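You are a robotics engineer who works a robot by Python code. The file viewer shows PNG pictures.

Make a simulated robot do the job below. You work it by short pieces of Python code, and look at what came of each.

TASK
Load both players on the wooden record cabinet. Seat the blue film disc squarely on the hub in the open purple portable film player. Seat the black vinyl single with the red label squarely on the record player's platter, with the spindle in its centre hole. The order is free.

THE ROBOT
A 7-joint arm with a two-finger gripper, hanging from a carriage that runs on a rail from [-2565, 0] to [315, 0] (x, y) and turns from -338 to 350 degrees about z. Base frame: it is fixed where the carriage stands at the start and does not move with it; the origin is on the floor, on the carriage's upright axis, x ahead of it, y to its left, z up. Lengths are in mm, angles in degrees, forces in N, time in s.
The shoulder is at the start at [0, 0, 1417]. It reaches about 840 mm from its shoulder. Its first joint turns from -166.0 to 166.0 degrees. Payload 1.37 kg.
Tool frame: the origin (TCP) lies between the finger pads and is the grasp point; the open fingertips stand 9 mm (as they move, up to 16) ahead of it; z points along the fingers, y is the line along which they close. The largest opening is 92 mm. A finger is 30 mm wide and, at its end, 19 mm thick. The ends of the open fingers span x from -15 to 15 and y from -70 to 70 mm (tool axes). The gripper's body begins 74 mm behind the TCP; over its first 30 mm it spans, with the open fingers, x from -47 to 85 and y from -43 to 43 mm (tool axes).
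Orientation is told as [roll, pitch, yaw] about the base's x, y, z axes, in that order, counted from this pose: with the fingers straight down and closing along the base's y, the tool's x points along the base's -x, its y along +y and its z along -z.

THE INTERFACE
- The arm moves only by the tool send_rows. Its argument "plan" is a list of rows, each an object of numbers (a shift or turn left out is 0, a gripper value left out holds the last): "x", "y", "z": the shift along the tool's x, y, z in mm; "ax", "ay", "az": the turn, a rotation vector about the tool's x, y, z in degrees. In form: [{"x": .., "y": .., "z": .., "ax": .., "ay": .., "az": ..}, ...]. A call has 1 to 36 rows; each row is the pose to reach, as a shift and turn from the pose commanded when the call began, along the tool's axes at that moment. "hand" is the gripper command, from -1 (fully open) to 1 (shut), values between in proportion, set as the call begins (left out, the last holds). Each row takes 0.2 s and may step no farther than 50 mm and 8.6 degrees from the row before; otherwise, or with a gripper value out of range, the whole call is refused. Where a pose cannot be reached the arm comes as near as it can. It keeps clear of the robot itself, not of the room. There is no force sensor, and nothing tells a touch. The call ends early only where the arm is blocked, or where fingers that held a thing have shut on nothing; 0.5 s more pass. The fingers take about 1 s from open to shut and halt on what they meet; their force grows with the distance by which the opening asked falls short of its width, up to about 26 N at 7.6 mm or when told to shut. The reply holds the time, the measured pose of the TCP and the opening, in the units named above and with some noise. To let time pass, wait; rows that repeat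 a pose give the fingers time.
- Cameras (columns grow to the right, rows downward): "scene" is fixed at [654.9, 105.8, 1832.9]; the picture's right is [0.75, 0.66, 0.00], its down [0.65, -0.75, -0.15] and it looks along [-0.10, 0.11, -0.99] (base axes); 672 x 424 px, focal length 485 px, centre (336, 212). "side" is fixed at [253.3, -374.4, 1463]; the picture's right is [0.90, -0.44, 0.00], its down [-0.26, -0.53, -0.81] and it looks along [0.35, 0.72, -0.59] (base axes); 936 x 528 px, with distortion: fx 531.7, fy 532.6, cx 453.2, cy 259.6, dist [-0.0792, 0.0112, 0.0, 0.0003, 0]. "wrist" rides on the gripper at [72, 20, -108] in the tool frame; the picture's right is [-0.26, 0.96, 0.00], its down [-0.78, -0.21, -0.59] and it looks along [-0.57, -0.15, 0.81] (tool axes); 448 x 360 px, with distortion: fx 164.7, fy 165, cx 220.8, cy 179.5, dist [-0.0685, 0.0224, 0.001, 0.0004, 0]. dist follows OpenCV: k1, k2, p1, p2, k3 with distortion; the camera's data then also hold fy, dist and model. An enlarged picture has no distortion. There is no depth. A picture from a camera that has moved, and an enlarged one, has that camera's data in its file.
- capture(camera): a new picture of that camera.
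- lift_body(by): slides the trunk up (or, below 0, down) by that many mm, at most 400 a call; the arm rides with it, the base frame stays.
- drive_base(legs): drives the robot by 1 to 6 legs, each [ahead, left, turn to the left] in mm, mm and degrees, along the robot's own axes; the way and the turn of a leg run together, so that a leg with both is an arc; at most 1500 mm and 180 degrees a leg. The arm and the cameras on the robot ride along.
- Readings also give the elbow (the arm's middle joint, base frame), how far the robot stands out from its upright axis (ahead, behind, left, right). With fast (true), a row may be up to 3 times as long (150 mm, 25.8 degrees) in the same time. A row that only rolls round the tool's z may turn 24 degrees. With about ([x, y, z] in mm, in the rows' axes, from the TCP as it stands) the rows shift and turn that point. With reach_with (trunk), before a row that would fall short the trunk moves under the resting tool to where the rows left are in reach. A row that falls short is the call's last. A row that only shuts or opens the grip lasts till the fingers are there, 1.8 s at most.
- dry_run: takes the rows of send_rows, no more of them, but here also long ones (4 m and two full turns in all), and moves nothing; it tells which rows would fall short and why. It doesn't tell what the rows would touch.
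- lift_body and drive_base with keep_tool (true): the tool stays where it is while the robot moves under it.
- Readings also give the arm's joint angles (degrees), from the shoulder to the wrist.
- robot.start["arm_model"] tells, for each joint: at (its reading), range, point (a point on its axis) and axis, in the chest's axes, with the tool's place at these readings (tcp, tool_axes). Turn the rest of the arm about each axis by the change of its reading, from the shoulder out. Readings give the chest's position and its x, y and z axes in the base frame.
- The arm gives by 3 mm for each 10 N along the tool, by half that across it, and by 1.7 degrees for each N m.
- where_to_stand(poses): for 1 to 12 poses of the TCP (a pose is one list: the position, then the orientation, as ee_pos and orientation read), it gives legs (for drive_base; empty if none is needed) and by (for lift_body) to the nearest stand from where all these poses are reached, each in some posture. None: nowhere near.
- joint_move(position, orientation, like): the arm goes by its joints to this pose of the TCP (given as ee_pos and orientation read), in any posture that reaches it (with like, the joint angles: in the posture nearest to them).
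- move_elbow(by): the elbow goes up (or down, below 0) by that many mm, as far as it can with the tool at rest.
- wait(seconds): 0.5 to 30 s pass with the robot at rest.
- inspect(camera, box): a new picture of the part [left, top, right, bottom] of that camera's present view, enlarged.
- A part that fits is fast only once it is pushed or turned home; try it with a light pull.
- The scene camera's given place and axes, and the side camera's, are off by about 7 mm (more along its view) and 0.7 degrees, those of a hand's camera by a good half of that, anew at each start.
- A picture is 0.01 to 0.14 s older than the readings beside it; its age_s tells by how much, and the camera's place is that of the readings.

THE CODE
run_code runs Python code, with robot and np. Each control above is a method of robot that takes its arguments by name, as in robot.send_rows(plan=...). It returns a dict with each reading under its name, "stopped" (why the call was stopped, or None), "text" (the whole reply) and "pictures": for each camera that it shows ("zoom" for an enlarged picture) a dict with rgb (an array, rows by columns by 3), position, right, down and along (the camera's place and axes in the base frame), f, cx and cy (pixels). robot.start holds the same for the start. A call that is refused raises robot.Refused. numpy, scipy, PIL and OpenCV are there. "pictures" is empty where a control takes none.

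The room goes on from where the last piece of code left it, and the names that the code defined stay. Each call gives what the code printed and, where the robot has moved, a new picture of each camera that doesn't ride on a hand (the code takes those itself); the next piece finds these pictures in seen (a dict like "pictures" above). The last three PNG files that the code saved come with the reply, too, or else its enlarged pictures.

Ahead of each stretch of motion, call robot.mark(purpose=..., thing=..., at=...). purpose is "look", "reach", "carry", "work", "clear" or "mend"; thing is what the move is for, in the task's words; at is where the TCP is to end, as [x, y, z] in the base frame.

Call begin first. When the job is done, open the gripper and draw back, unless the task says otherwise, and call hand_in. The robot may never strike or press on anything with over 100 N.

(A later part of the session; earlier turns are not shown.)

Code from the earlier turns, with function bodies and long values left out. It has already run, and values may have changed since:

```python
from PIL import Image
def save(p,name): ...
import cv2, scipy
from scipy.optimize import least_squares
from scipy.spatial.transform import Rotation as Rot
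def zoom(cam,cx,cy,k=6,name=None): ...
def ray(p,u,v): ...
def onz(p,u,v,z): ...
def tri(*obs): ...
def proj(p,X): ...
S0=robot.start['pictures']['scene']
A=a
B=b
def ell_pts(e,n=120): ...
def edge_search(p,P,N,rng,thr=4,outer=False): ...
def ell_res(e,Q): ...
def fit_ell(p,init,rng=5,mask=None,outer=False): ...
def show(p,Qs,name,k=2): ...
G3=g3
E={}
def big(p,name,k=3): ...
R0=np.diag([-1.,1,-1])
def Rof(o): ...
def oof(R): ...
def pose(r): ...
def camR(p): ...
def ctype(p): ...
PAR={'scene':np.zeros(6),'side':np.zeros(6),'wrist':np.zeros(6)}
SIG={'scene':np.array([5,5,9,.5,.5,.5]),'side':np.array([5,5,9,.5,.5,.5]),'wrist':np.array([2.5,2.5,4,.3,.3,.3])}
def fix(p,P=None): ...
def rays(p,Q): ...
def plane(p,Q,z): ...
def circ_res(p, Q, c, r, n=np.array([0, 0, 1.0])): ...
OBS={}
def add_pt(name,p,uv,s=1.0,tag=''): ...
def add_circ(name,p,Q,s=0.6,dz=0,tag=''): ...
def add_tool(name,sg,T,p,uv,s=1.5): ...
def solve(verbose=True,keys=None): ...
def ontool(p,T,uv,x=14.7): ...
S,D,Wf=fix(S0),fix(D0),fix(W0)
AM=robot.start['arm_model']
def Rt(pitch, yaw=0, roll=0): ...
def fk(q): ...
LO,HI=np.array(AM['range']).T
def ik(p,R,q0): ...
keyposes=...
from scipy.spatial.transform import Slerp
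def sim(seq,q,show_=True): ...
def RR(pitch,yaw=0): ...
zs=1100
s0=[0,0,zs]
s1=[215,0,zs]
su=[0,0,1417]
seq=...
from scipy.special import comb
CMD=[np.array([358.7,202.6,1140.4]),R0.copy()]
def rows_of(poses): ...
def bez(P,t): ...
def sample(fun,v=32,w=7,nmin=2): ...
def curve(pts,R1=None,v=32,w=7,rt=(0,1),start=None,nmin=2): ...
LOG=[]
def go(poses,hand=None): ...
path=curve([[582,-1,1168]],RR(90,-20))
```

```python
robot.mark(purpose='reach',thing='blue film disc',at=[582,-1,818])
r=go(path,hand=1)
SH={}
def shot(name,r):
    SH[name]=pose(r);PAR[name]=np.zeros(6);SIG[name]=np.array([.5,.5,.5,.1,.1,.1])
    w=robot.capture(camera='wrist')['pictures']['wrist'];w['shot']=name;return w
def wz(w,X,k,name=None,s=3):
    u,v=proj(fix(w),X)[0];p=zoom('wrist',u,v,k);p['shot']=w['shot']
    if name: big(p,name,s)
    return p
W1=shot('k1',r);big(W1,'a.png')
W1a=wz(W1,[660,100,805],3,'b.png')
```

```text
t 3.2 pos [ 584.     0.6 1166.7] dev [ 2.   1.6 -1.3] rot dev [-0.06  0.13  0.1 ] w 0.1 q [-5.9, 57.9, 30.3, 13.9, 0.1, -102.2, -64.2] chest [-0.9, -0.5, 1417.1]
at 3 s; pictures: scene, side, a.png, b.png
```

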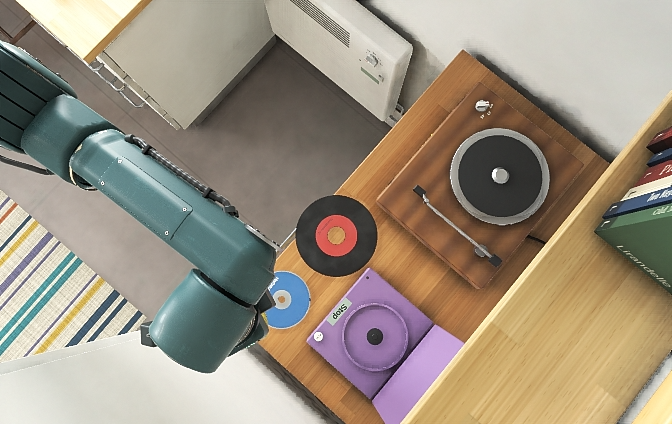

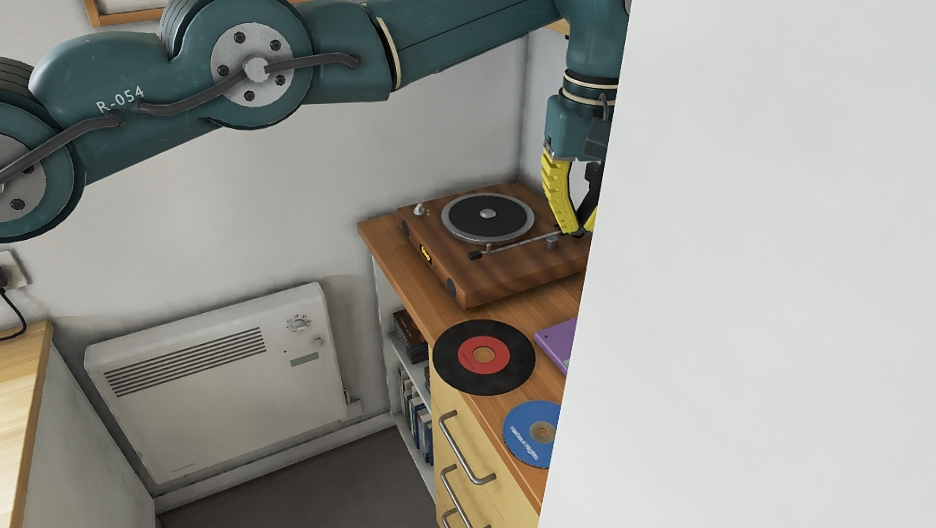

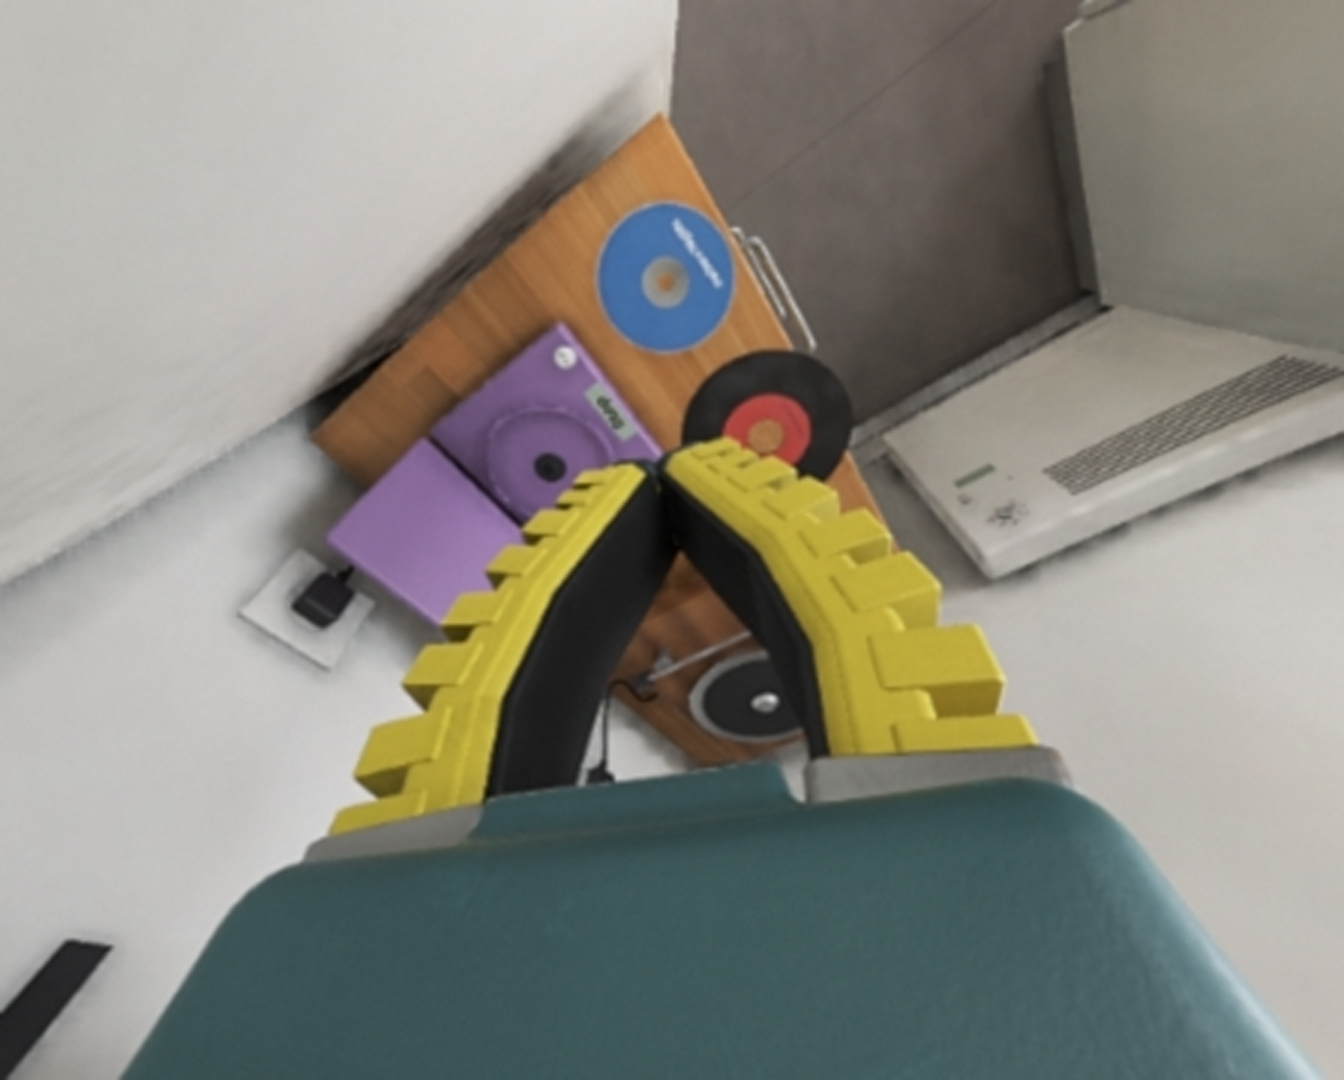

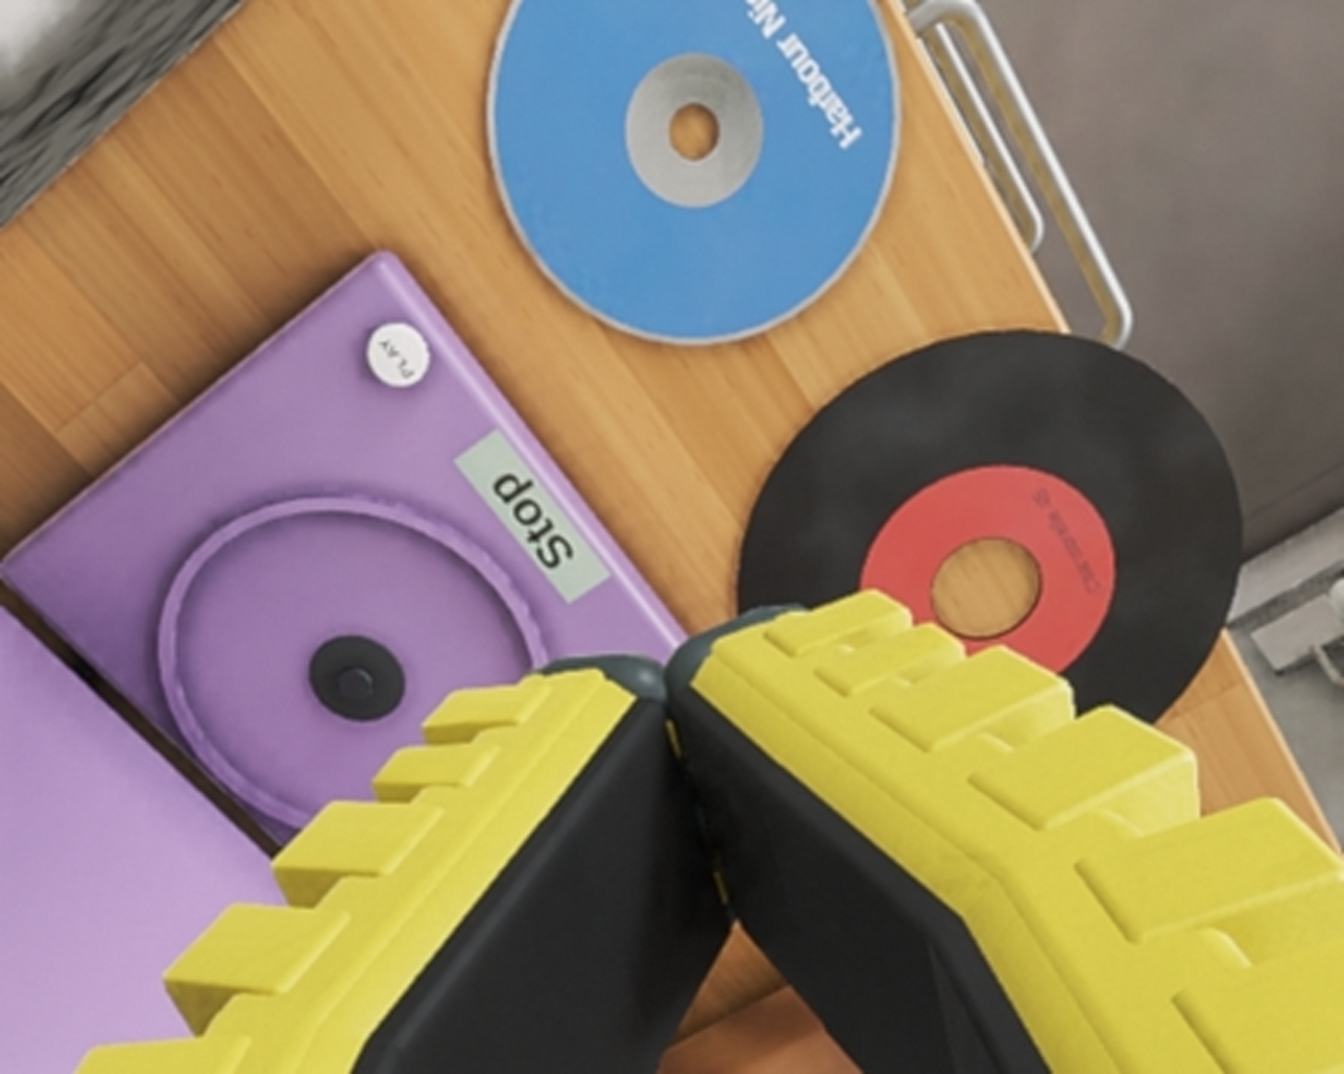

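```python
def circ_pts(c,r,n=120,nrm=(0,0,1)):
    nrm=np.array(nrm,float);a=np.cross([0,1,0],nrm);a/=np.linalg.norm(a);b=np.cross(nrm,a)
    t=np.linspace(0,2*np.pi,n,endpoint=False)[:,None];return np.array(c[:3])+r*(np.cos(t)*a+np.sin(t)*b)
W1b=wz(W1,PAR['dvd0'][:3]+[0,-25,0],3.5)
E['1d']=fit_ell(W1b,proj(fix(W1b),circ_pts(PAR['dvd0'],60,12)),9)
E['1d']=fit_ell(W1b,E['1d'][0],4,outer=True)
E['1v']=fit_ell(W1a,np.array([(738,590),(790,430),(900,352),(1030,329),(1170,385),(1243,525),(1215,660),(1160,722)])/3,3,mask=lambda u,v:v<195 or (u>385 and v<238))
E['1l']=fit_ell(W1a,np.array([(860,585),(895,505),(1000,464),(1080,495),(1114,570),(1095,640),(1062,672)])/3,3,mask=lambda u,v:v<193 or (u>355 and v<222))
E['1h']=fit_ell(W1a,((357/3,677/3),(96/3,85/3),15),2)
E['sh']=fit_ell(A,((336,210),(100,103),0),3);E['wh']=fit_ell(B,((226.5,187.5),(34,23),0),2)
add_circ('dvd0',W1b,E['1d'][1],.8);add_circ('vin',W1a,E['1v'][1],.8);add_circ('lab',W1a,E['1l'][1],.5)
PAR['hubb']=np.array([776,70,824,17.])
for k,p in (('1h',W1a),('sh',A),('wh',B)): add_circ('hubb',p,E[k][1],.8)
add_pt('play',W1a,(398/3,356/3),.5)
for n,a_,b_,c_ in (('st1',(498,430),(515,938),(43,109)),('st2',(454,461),(533,978),(83,146)),('st3',(571,603),(721,940),(198,11))):
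    PAR[n]=np.array([700,50,820.]);add_pt(n,W1a,np.array(a_)/3,.5);add_pt(n,G3,np.array(b_)/3,.5);add_pt(n,A,c_,1.2)
solve()
T1=SH['k1']
show(W1b,[E['1d'][1]],'a.png',2)
W1c=zoom('wrist',270,200,2.6);big(W1c,'b.png')
for n,uv in dict(padtip=(665,700),cap0=(665,670),cap1=(620,655),cap2=(560,660),cap3=(535,672),rib0=(447,692),rib0b=(422,727),rib1=(395,752),rib2=(325,805),rib3=(225,908),pad=(420,1040)).items(): print('L',n,ontool(W1a,T1,np.array(uv)/3))
for n,uv in dict(padtip=(672,700),cap0=(668,665),cap1=(700,630),cap2=(750,607),cap3=(805,607),rib0=(877,590),rib0b=(910,612),rib1=(935,622),rib2=(1005,648),rib3=(1115,707),rib4=(1280,798),pad=(925,935)).items(): print('R',n,ontool(W1a,T1,np.array(uv)/3))
g4=zoom('side',570,190,5,'c.png')
```

```text
scene [ 2.25 -1.16  2.02 -0.31 -0.75  0.21] +- [2.04 1.91 3.79 0.11 0.13 0.12]
side [ 1.09 -4.22  5.59  0.13  0.03  0.25] +- [1.27 2.9  2.56 0.08 0.1  0.1 ]
wrist [-0.89  2.89  9.15  0.21 -0.2  -0.15] +- [0.4  2.06 2.85 0.08 0.09 0.12]
vin [580.44 175.26 803.02  87.59] +- [0.64 0.62 3.75 0.22]
lab [580.35 175.2  804.14  44.13] +- [0.62 0.59 3.74 0.12]
dvd0 [582.24  -1.05 804.09  60.02] +- [0.73 0.79 3.73 0.16]
mat [756.1  480.84 864.41  84.94] +- [1.15 1.1  3.77 0.22]
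led [687.31 150.02 820.57] +- [0.84 0.75 3.77]
play [689.1   -5.11 823.39] +- [1.01 0.92 3.95]
corner [518.94 678.03 801.19] +- [1.35 1.94 3.86]
n45 [651.36 561.32 851.34] +- [1.22 1.38 3.85]
rib [14.62 70.4  -6.96] +- [0.24 0.35 3.49]
screw [  8.23  40.27 -87.85] +- [0.25 0.48 3.5 ]
dvdc [582.25  -1.   804.12] +- [0.77 0.84 3.74]
k1 [-0.06  0.01 -0.05 -0.01 -0.04  0.06] +- [0.47 0.45 0.45 0.07 0.08 0.07]
hubb [775.5   69.84 821.21  16.92] +- [1.   0.9  3.79 0.08]
st1 [679.    30.21 821.42] +- [0.88 0.84 3.8 ]
st2 [697.14  29.77 821.03] +- [0.92 0.86 3.81]
st3 [697.13  89.94 820.12] +- [0.91 0.81 3.81]
big: {}
L padtip [14.7   0.64 -4.29]
L cap0 [14.7   0.57  0.8 ]
L cap1 [14.7  -3.44  5.54]
L cap2 [14.7 -8.9  7.4]
L cap3 [ 14.7  -11.06   6.27]
L rib0 [ 14.7  -19.11   6.57]
L rib0b [ 14.7  -20.54   1.13]
L rib1 [ 14.7  -22.38  -2.16]
L rib2 [ 14.7  -27.22  -8.24]
L rib3 [ 14.7  -32.48 -20.02]
L pad [ 14.7  -14.11 -39.57]
R padtip [14.7   1.21 -4.56]
R cap0 [14.7   0.81  1.56]
R cap1 [14.7   3.54  6.56]
R cap2 [14.7   7.94  8.61]
R cap3 [14.7  12.54  6.04]
R rib0 [14.7  18.57  5.92]
R rib0b [14.7  20.64  0.59]
R rib1 [14.7  22.25 -2.09]
R rib2 [14.7  26.46 -8.73]
R rib3 [ 14.7   31.7  -20.07]
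R rib4 [ 14.7   37.82 -33.76]
R pad [ 14.7   16.42 -39.49]
at 3 s; pictures: a.png, b.png, c.png
```

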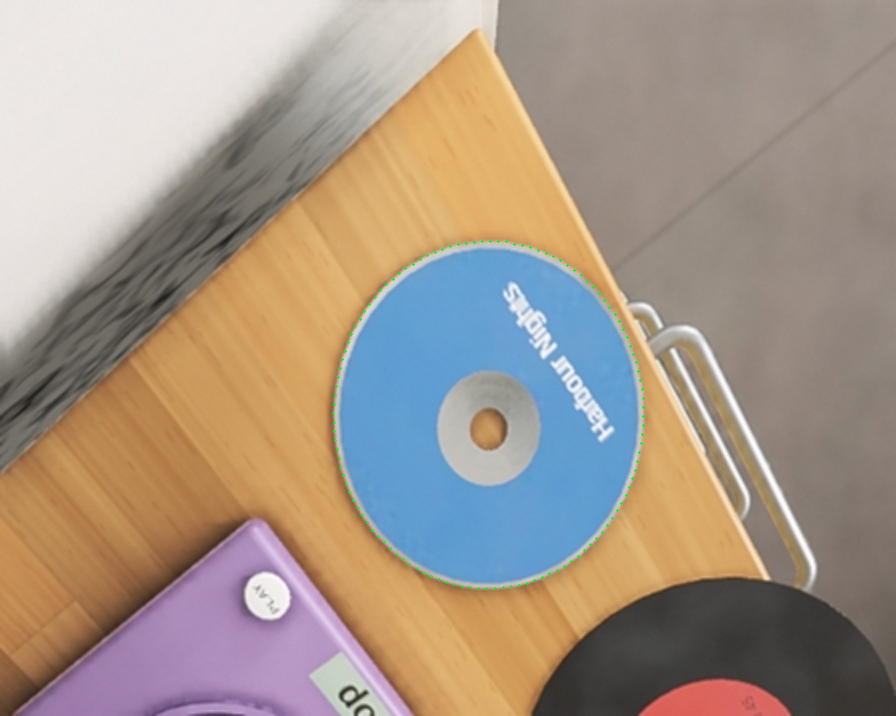

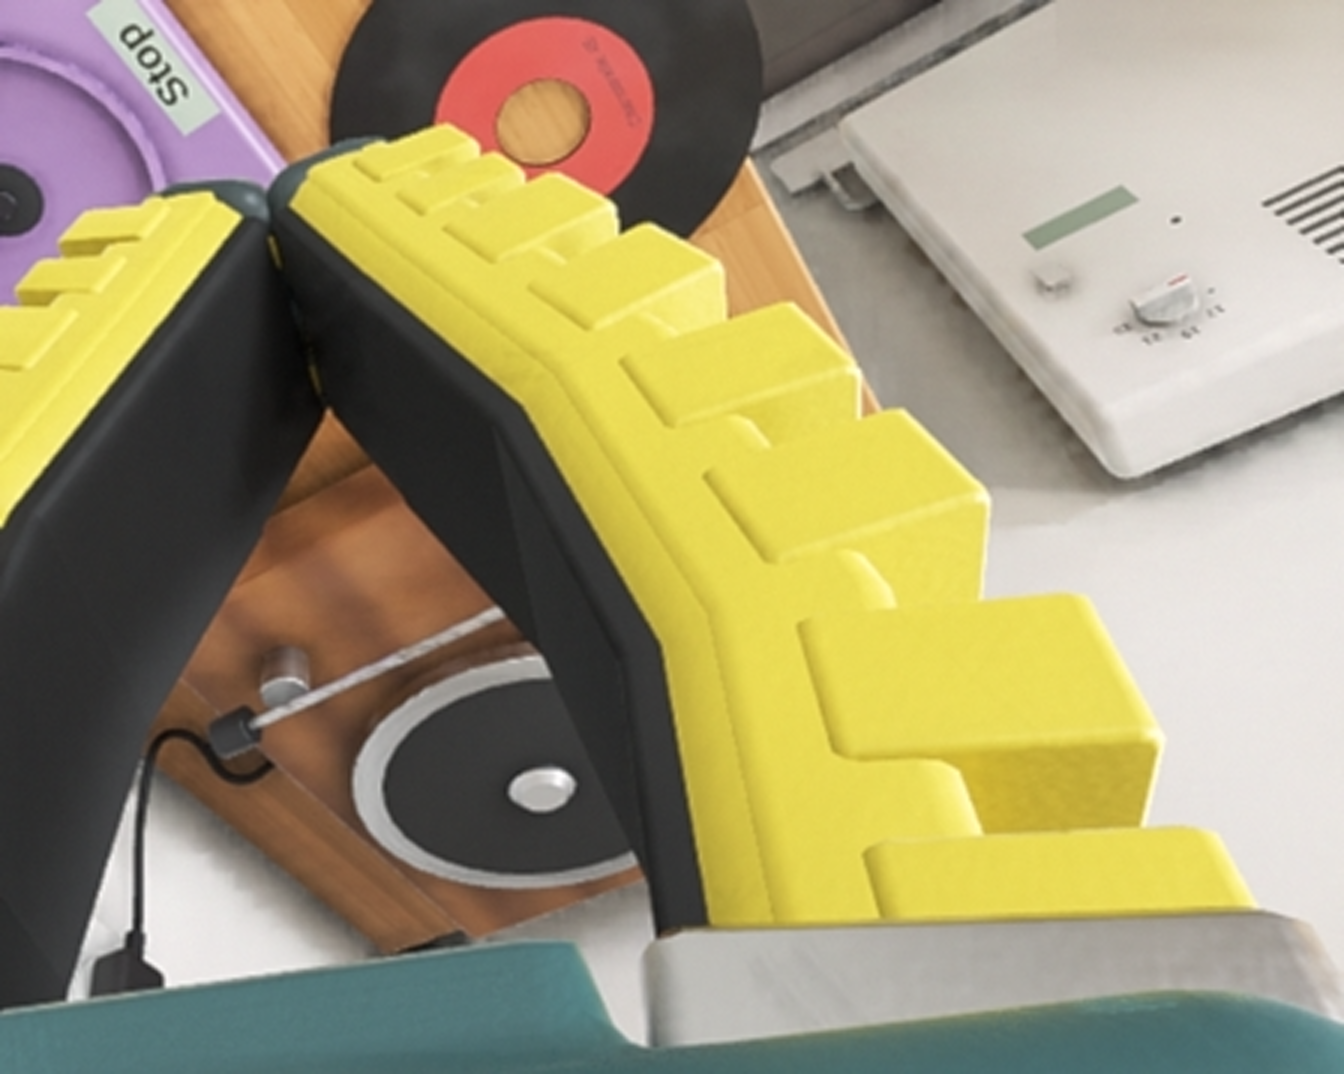

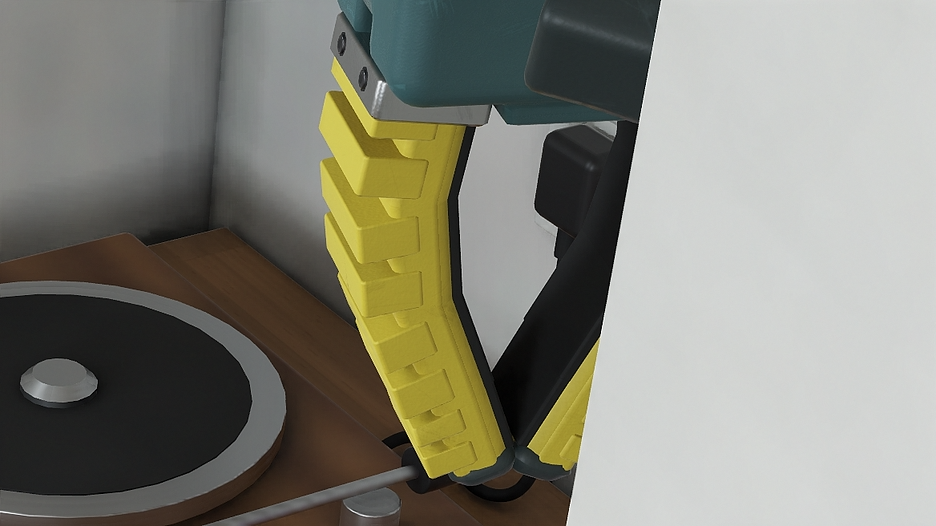

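```python
r=robot.lift_body(by=-330);print(r['text'])
W2=shot('k2',r);big(W2,'a.png')
W2a=wz(W2,PAR['dvd0'][:3]+[0,-10,0],2,'b.png')
W2b=wz(W2,PAR['hubb'][:3]+[-25,0,0],3.5,'c.png')
```

```text
t: 8.3
ee_pos: [582.8, 0.4, 837.4]
orientation: [0.2, 0.1, 70.1]
width: 0.1
joint angles: [-6.0, 56.9, 28.7, 17.3, 0.1, -103.1, -64.1]
elbow: [285.8, 29.3, 1031.4]
trunk travel left (down, up): [-126.0, 534.0]
robot x, y, heading: [-1.0, -3.5, -0.0]
stands out: [630.0, 94.0, 131.0, 94.0]
chest position: [0.3, 0.1, 1091.8]
chest axes: [[1.0, 0.0, 0.0], [0.0, 1.0, 0.0], [0.0, 0.0, 1.0]]
at 8 s; pictures: scene, side, a.png, b.png, c.png
```

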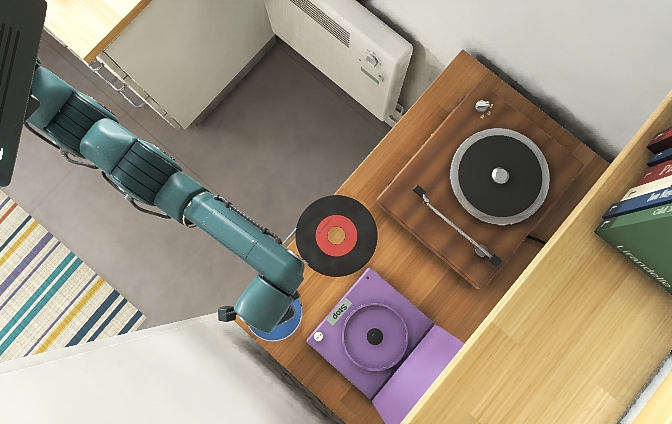

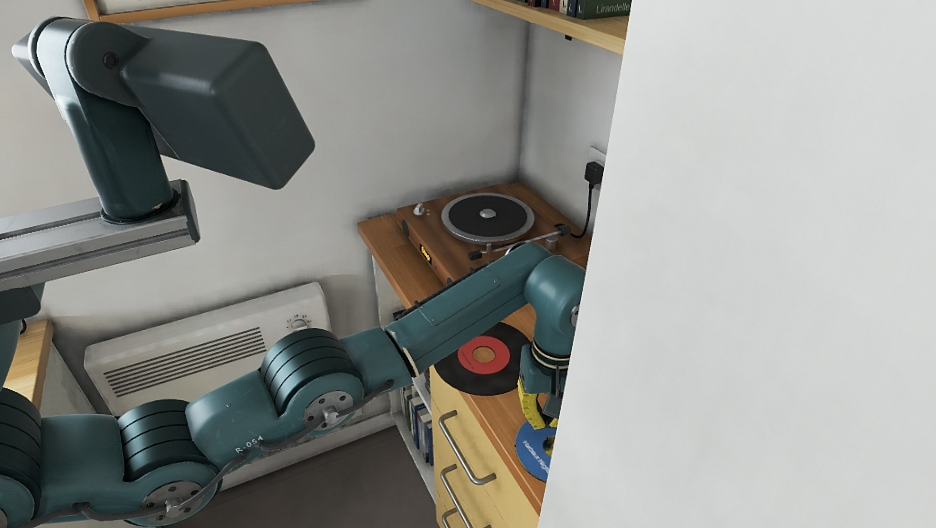

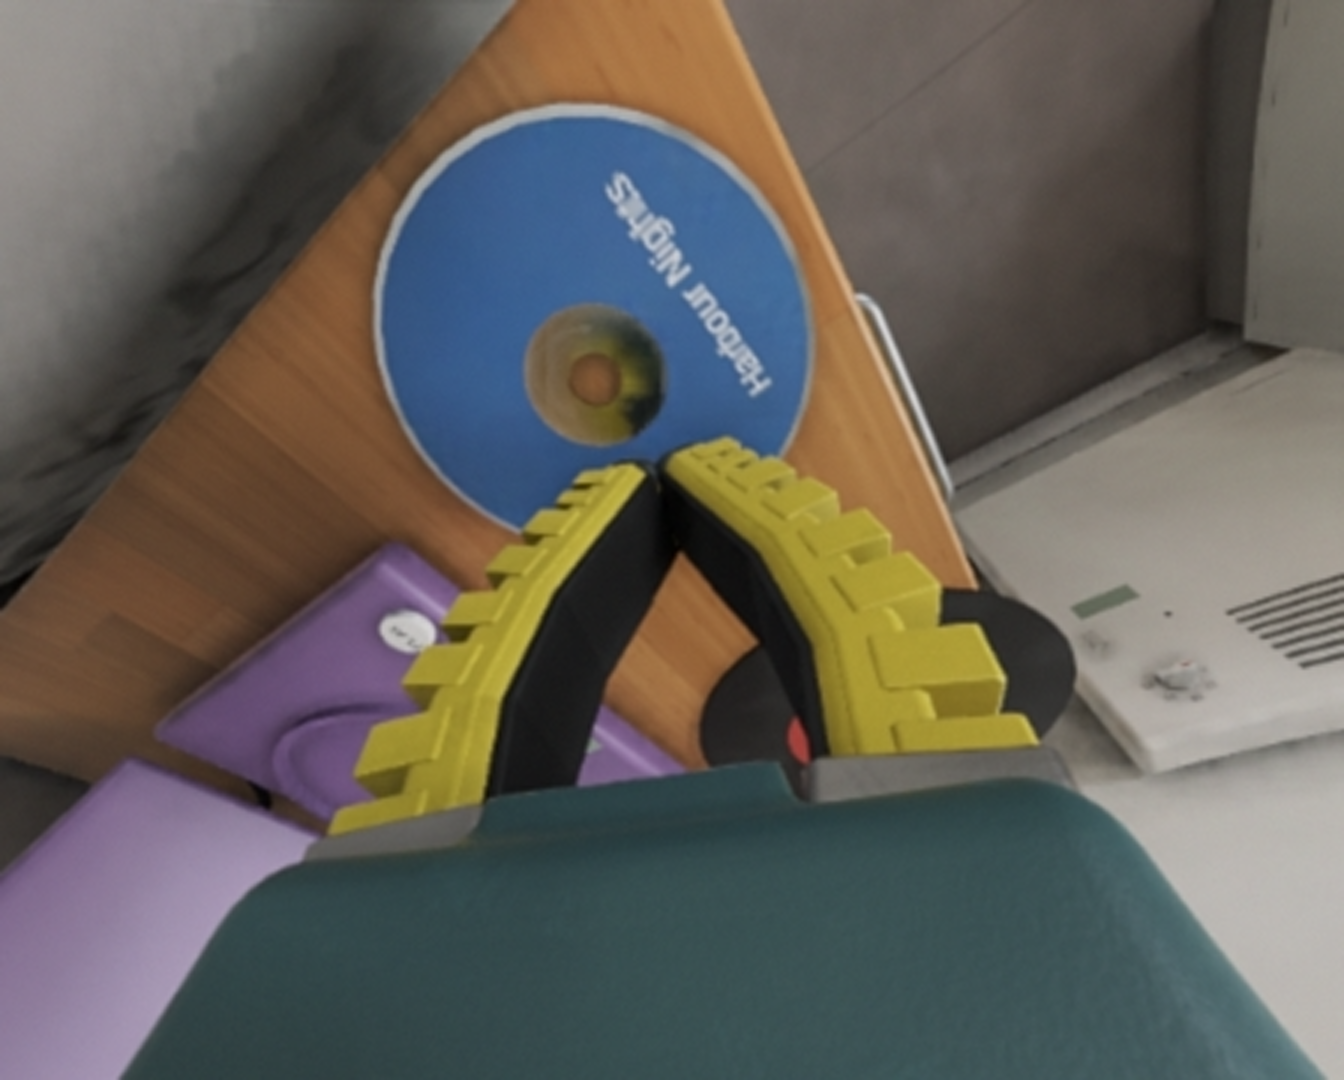

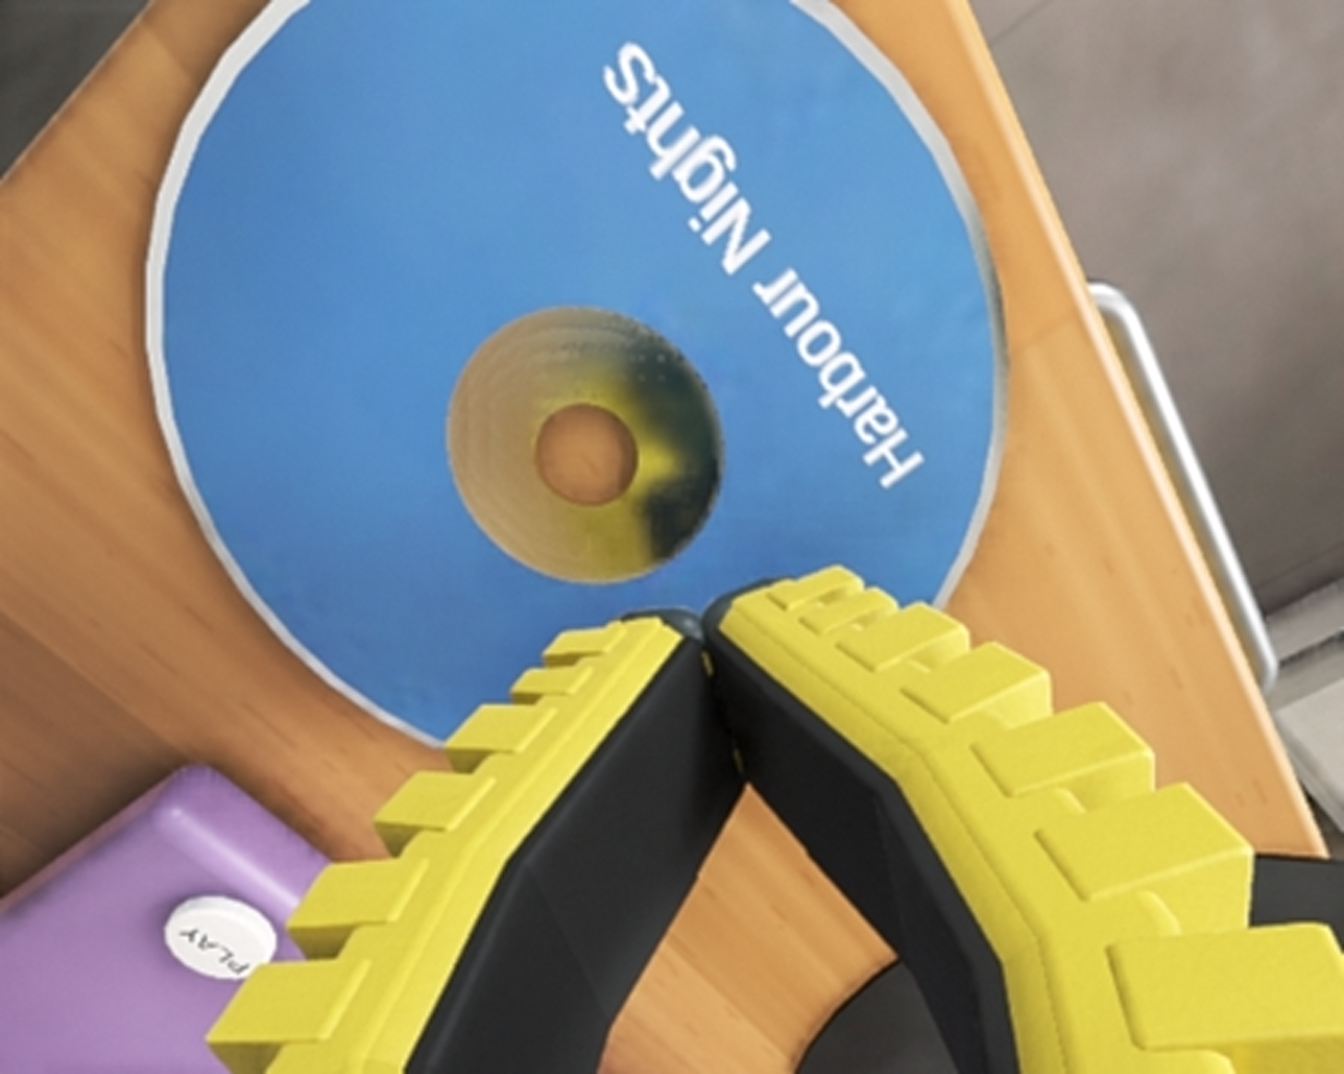

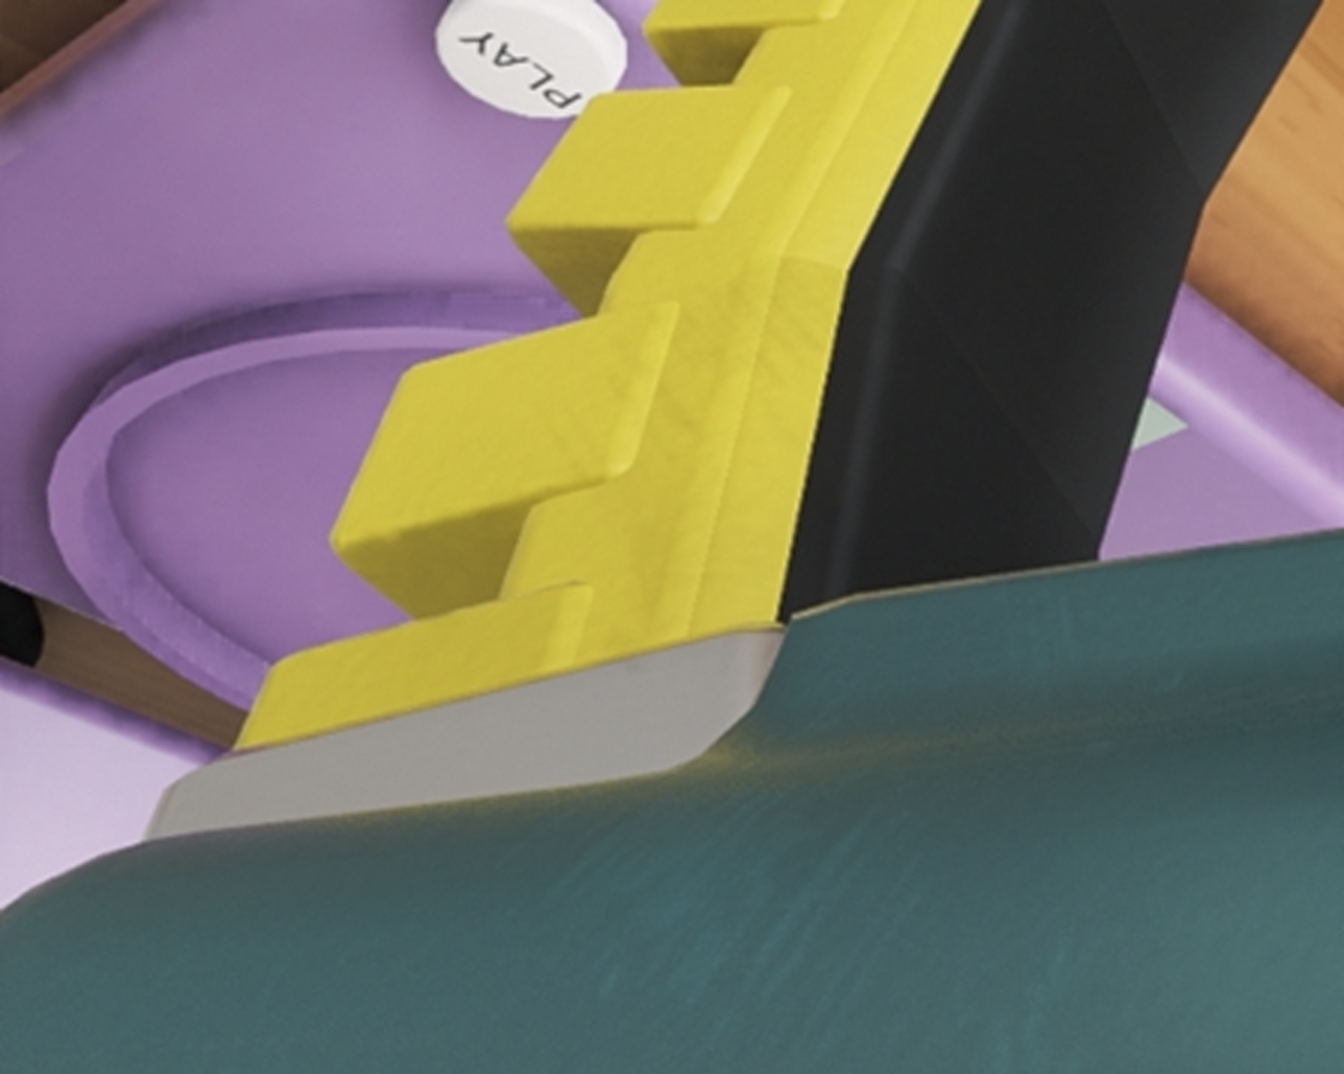

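```python
W2c=wz(W2,PAR['dvd0'][:3]+[0,-22,0],1.9)
im=W2c['rgb'].astype(int)
def notyellow(p,d=9):
    im=p['rgb'].astype(int);hsv=cv2.cvtColor(p['rgb'].astype(np.uint8),cv2.COLOR_RGB2HSV)
    m=((hsv[...,0]>23)&(hsv[...,0]<35)&(hsv[...,1]>110))
    m=cv2.morphologyEx(m.astype(np.uint8),cv2.MORPH_OPEN,np.ones((3,3)));m=cv2.dilate(m,np.ones((2*d+1,2*d+1)))
    H,W=m.shape
    return lambda u,v:0<=u<W and 0<=v<H and not m[int(v),int(u)]
ny=notyellow(W2c);vt=proj(fix(W2c),SH['k2'][0]+SH['k2'][1]@[15,0,8])[0]
mk=lambda u,v:ny(u,v) and not (v>vt[1]-8 and abs(u-vt[0])<80)
E['2d']=fit_ell(W2c,proj(fix(W2c),circ_pts(PAR['dvd0'],60,12)),5,mask=mk,outer=True)
add_circ('dvd0',W2c,E['2d'][1],.8);show(W2c,[E['2d'][1]],'a.png',2)
add_pt('play',W2b,(527/3,55/3),1.5)
add_pt('st3',W2b,(1187/3,427/3),1.)
add_tool('screw',np.array([-1,1,1]),T1,g4,(342,43),2);add_tool('screw',np.array([1,1,1]),T1,g4,(363,78),2)
PAR['ringo']=np.array([775.5,70,828,67.]);PAR['ringi']=np.array([775.5,70,828,63.]);PAR['ringb']=np.array([775.5,70,820,67.])
E['sro']=fit_ell(A,((337,212),(399,408),0),3);E['sri']=fit_ell(A,((337,212),(373,382),0),3)
add_circ('ringo',A,E['sro'][1],1.5);add_circ('ringi',A,E['sri'][1],1.5)
add_circ('ringo',W2b,np.array([(48,497),(75,428),(130,383),(220,348),(330,328),(420,326),(65,562)])/3,.7)
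add_circ('ringi',W2b,np.array([(103,500),(113,435),(180,388),(280,360),(380,350),(120,565)])/3,.7)
add_circ('ringb',W2b,np.array([(200,322),(300,298),(400,290),(500,292)])/3,1.)
OBS['conc']=lambda P:np.r_[P['ringo'][:3]-P['ringi'][:3],P['ringo'][[0,1,3]]-P['ringb'][[0,1,3]],P['ringo'][:2]-P['hubb'][:2]]/.2
solve()
g5=zoom('side',530,430,6,'b.png')
```

```text
scene [ 6.36 -2.6   1.78 -0.43 -1.   -0.04] +- [2.04 1.85 3.6  0.11 0.13 0.11]
side [ 3.75 -5.48  4.64  0.02 -0.14  0.  ] +- [1.06 2.84 2.24 0.07 0.09 0.09]
wrist [-0.89  2.2   9.52  0.09 -0.22 -0.4 ] +- [0.37 2.01 2.79 0.07 0.07 0.11]
vin [580.93 174.71 802.58  87.63] +- [0.51 0.51 3.52 0.16]
lab [580.83 174.67 803.71  44.15] +- [0.48 0.47 3.5  0.09]
dvd0 [583.58  -1.77 804.39  60.17] +- [0.53 0.55 3.5  0.13]
mat [755.03 481.2  863.74  84.87] +- [0.94 0.86 3.56 0.15]
led [688.01 150.   820.31] +- [0.61 0.61 3.54]
play [690.28  -4.95 823.04] +- [0.75 0.67 3.55]
corner [516.64 675.78 800.75] +- [1.32 1.64 3.64]
n45 [649.81 560.95 850.46] +- [1.13 1.13 3.64]
rib [14.68 70.52 -6.17] +- [0.26 0.32 3.41]
screw [  8.26  40.17 -85.59] +- [0.25 0.37 3.43]
dvdc [583.58  -1.79 804.38] +- [0.58 0.6  3.51]
k1 [-0.15  0.05 -0.39  0.01 -0.02  0.01] +- [0.46 0.44 0.46 0.06 0.07 0.07]
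hubb [776.52  70.29 821.33  16.93] +- [0.66 0.7  3.55 0.08]
st1 [680.16  30.08 821.39] +- [0.64 0.64 3.58]
st2 [698.32  29.73 821.02] +- [0.67 0.66 3.59]
st3 [698.08  90.11 816.61] +- [0.66 0.67 3.62]
k2 [-0.33  0.11  0.24 -0.19 -0.19  0.28] +- [0.46 0.45 0.44 0.14 0.12 0.14]
ringo [776.42  70.33 825.67  67.13] +- [0.65 0.7  3.51 0.16]
ringi [776.12  70.48 825.25  62.44] +- [0.66 0.71 3.52 0.16]
ringb [776.43  70.32 820.52  67.14] +- [0.68 0.73 3.52 0.26]
big: {'screw[ 1 -1  1]side[ 359.  203. 1140.]': 3.2, 'screw[-1 -1  1]side[ 359.  203. 1140.]': 3.3, 'level': 2.1, 'st3:wristk1': 2.8, 'st3:wrist': 5.1, 'dvd0:wristk2': 4.7, 'st3:wristk2': 34.6, 'screw[-1  1  1]side[ 584.    1. 1167.]': 2.4, 'screw[1 1 1]side[ 584.    1. 1167.]': 2.3, 'ringo:wristk2': 2.5, 'ringi:wristk2': 4.7, 'conc': 2.1}
at 8 s; pictures: a.png, b.png
```

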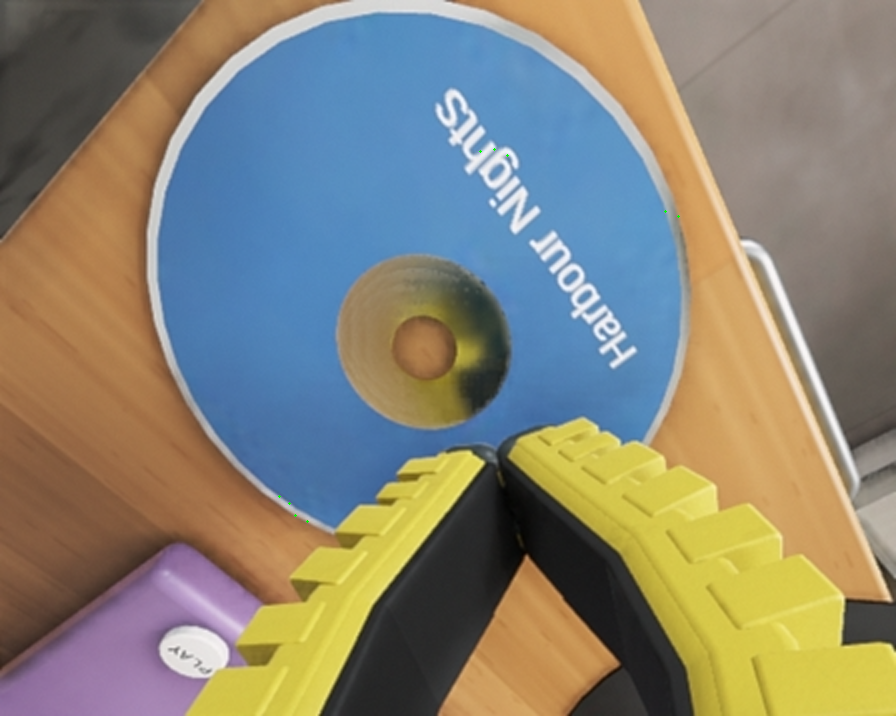

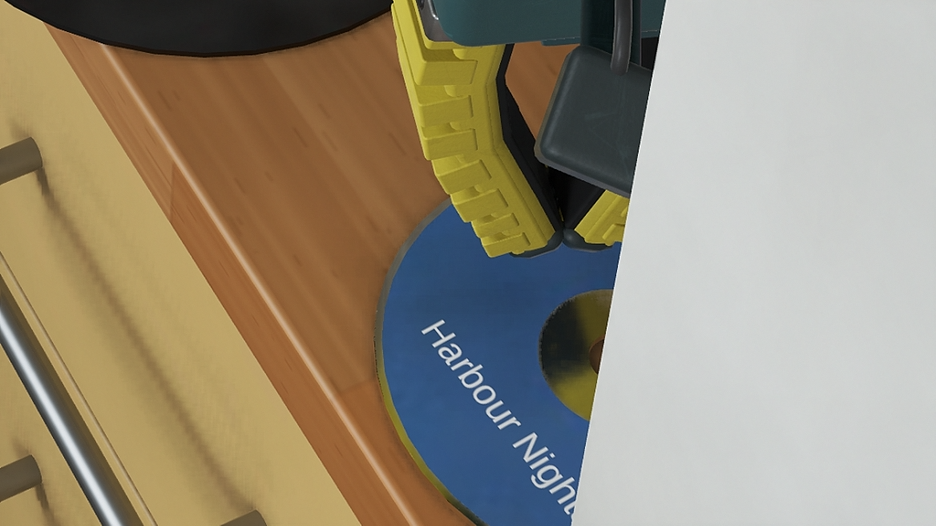

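```python
del OBS['dvd0:wristk2'];del OBS['st3:wristk2']
E['2d']=fit_ell(W2c,np.array([(147,250),(190,108),(300,18),(480,8),(620,108),(689,280),(655,435),(330,531),(205,432)])/2,3,mask=mk,outer=True)
PAR['dvd1']=np.array([584,-29,804,60.]);add_circ('dvd1',W2c,E['2d'][1],.8)
OBS['dvd1']=lambda P:(P['dvd1'][2:]-P['dvd0'][2:])/.15
solve()
show(W2c,[E['2d'][1]],'a.png',2)
Sx=seen['scene']['rgb'].astype(float);d=np.abs(Sx-S0['rgb']).mean(2)
Image.fromarray(np.clip(d*5,0,255).astype(np.uint8)).resize((1344,848)).save('b.png')
zoom('scene',310,300,3.5,'c.png');
```

```text
scene [ 5.4  -2.07  1.68 -0.37 -0.91 -0.09] +- [2.02 1.86 3.61 0.11 0.13 0.12]
side [ 4.1  -5.34  4.98  0.06 -0.18 -0.  ] +- [1.11 2.84 2.23 0.07 0.09 0.1 ]
wrist [-1.22  2.3   9.37  0.1  -0.11 -0.41] +- [0.39 2.02 2.8  0.07 0.08 0.12]
vin [580.99 175.5  802.73  87.65] +- [0.54 0.57 3.51 0.16]
lab [580.89 175.46 803.85  44.16] +- [0.51 0.54 3.49 0.09]
dvd0 [583.71  -0.89 804.09  60.08] +- [0.63 0.59 3.49 0.13]
mat [754.94 482.16 864.07  84.93] +- [0.92 1.   3.54 0.15]
led [688.09 150.85 820.44] +- [0.64 0.69 3.52]
play [690.76  -4.3  822.28] +- [0.87 0.71 3.59]
corner [516.45 677.25 800.88] +- [1.34 1.68 3.63]
n45 [649.68 562.   850.81] +- [1.12 1.22 3.63]
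rib [14.69 70.49 -6.4 ] +- [0.26 0.32 3.42]
screw [  8.26  40.3  -85.81] +- [0.25 0.37 3.44]
dvdc [583.77  -0.9  804.12] +- [0.67 0.63 3.49]
k1 [-0.16  0.17 -0.11 -0.06 -0.06  0.03] +- [0.46 0.46 0.43 0.07 0.07 0.07]
hubb [776.67  71.17 821.38  16.93] +- [0.73 0.78 3.54 0.08]
st1 [680.34  30.92 821.4 ] +- [0.72 0.69 3.57]
st2 [698.5   30.58 821.04] +- [0.74 0.71 3.57]
st3 [698.17  90.8  820.07] +- [0.73 0.72 3.57]
k2 [-0.48 -0.16 -0.04 -0.02 -0.1   0.02] +- [0.5  0.47 0.45 0.1  0.1  0.09]
ringo [776.61  71.19 824.85  67.19] +- [0.74 0.77 3.52 0.17]
ringi [776.33  71.33 824.44  62.49] +- [0.75 0.78 3.53 0.16]
ringb [776.62  71.17 819.68  67.21] +- [0.77 0.8  3.54 0.26]
dvd1 [585.21 -31.04 804.12  60.14] +- [0.65 0.56 3.48 0.2 ]
big: {'screw[ 1 -1  1]side[ 359.  203. 1140.]': 3.3, 'screw[-1 -1  1]side[ 359.  203. 1140.]': 3.4, 'screw[-1  1  1]side[ 584.    1. 1167.]': 2.5, 'screw[1 1 1]side[ 584.    1. 1167.]': 2.4, 'ringo:wristk2': 2.3, 'ringi:wristk2': 4.7, 'conc': 2.1}
at 8 s; pictures: a.png, b.png, c.png
```

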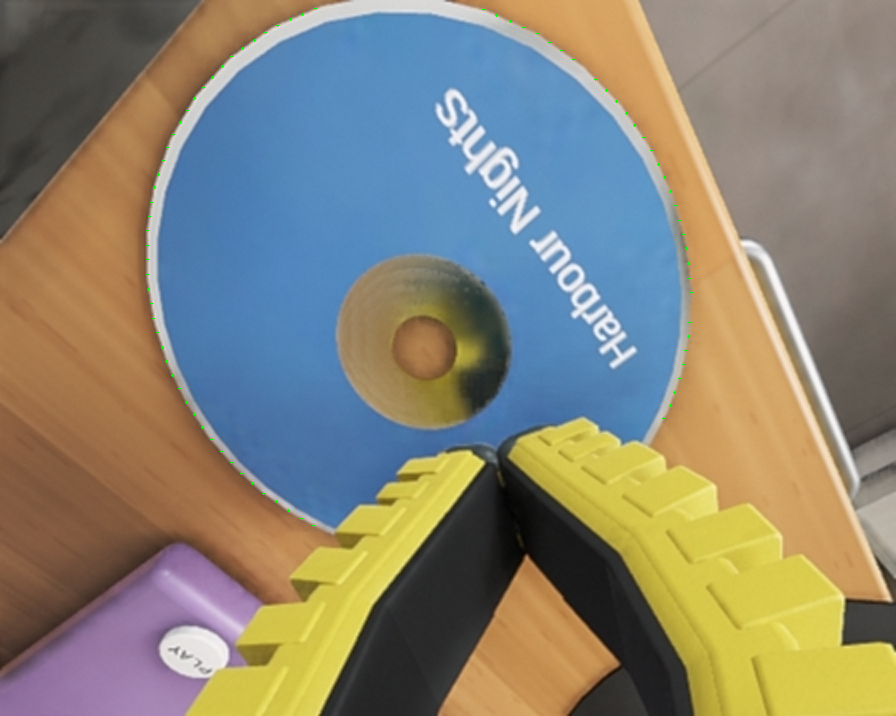

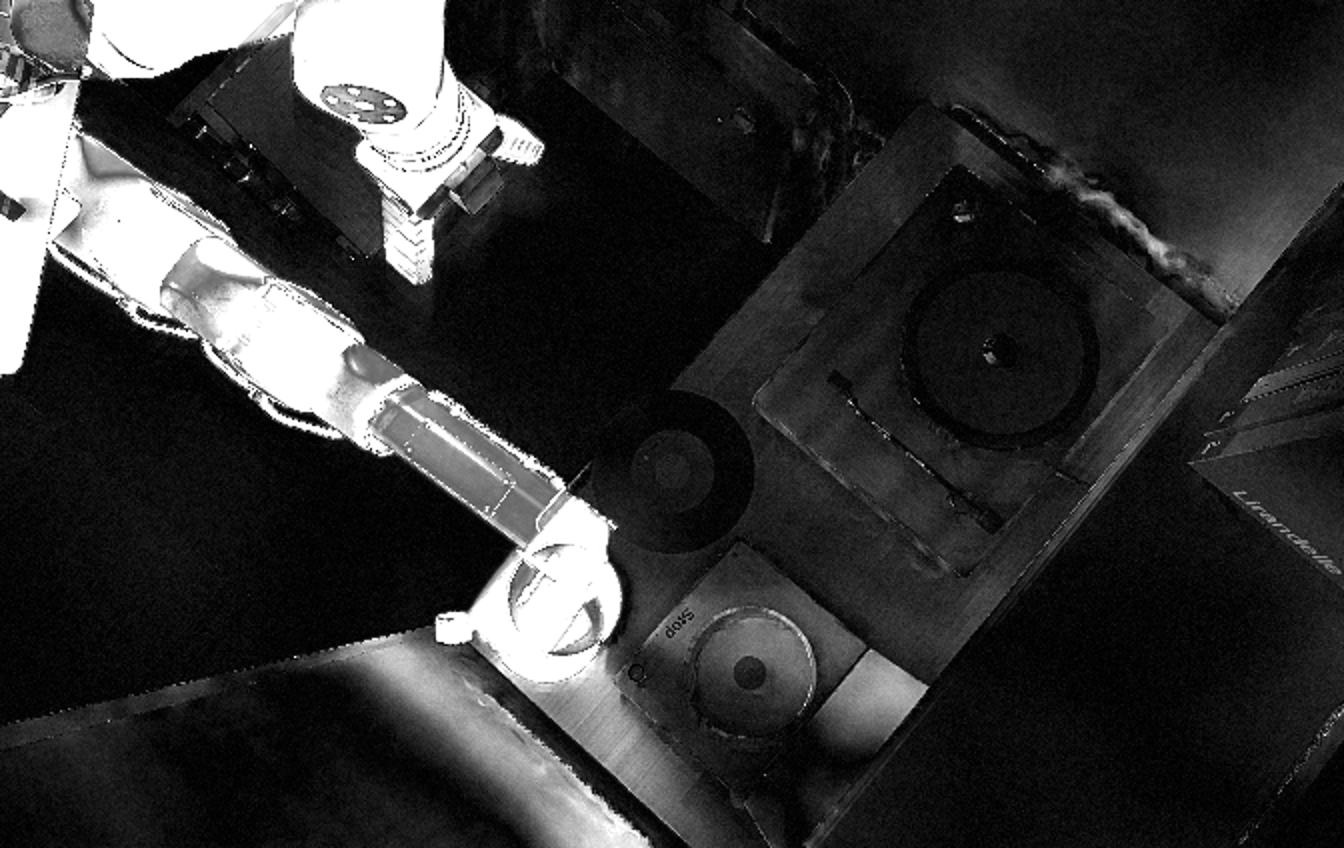

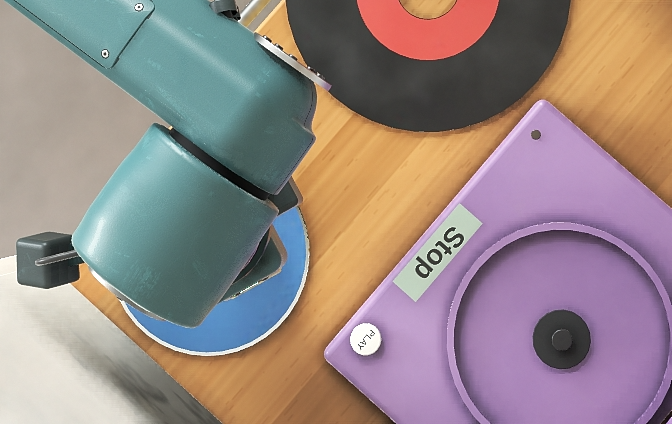

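```python
CMD[0]=np.array([583.2,0.4,837.2])
robot.mark(purpose='reach',thing='blue film disc',at=[584,-16,810])
r=go(curve([[584,-16,828],[584,-16,810]],v=9))
W3=shot('k3',r);W3a=wz(W3,PAR['dvd1'][:3]+[0,-5,0],1.6,'a.png')
g6=zoom('side',530,440,6,'b.png')
```

```text
t 9.9 pos [585.4 -16.4 813.4] dev [ 1.4 -0.4  3.4] rot dev [0.  0.  0.1] w 0.1 q [-4.3, 56.6, 26.2, 17.2, 0.1, -100.0, -65.8] chest [0.4, 0.3, 1092.1]
at 10 s; pictures: scene, side, a.png, b.png
```

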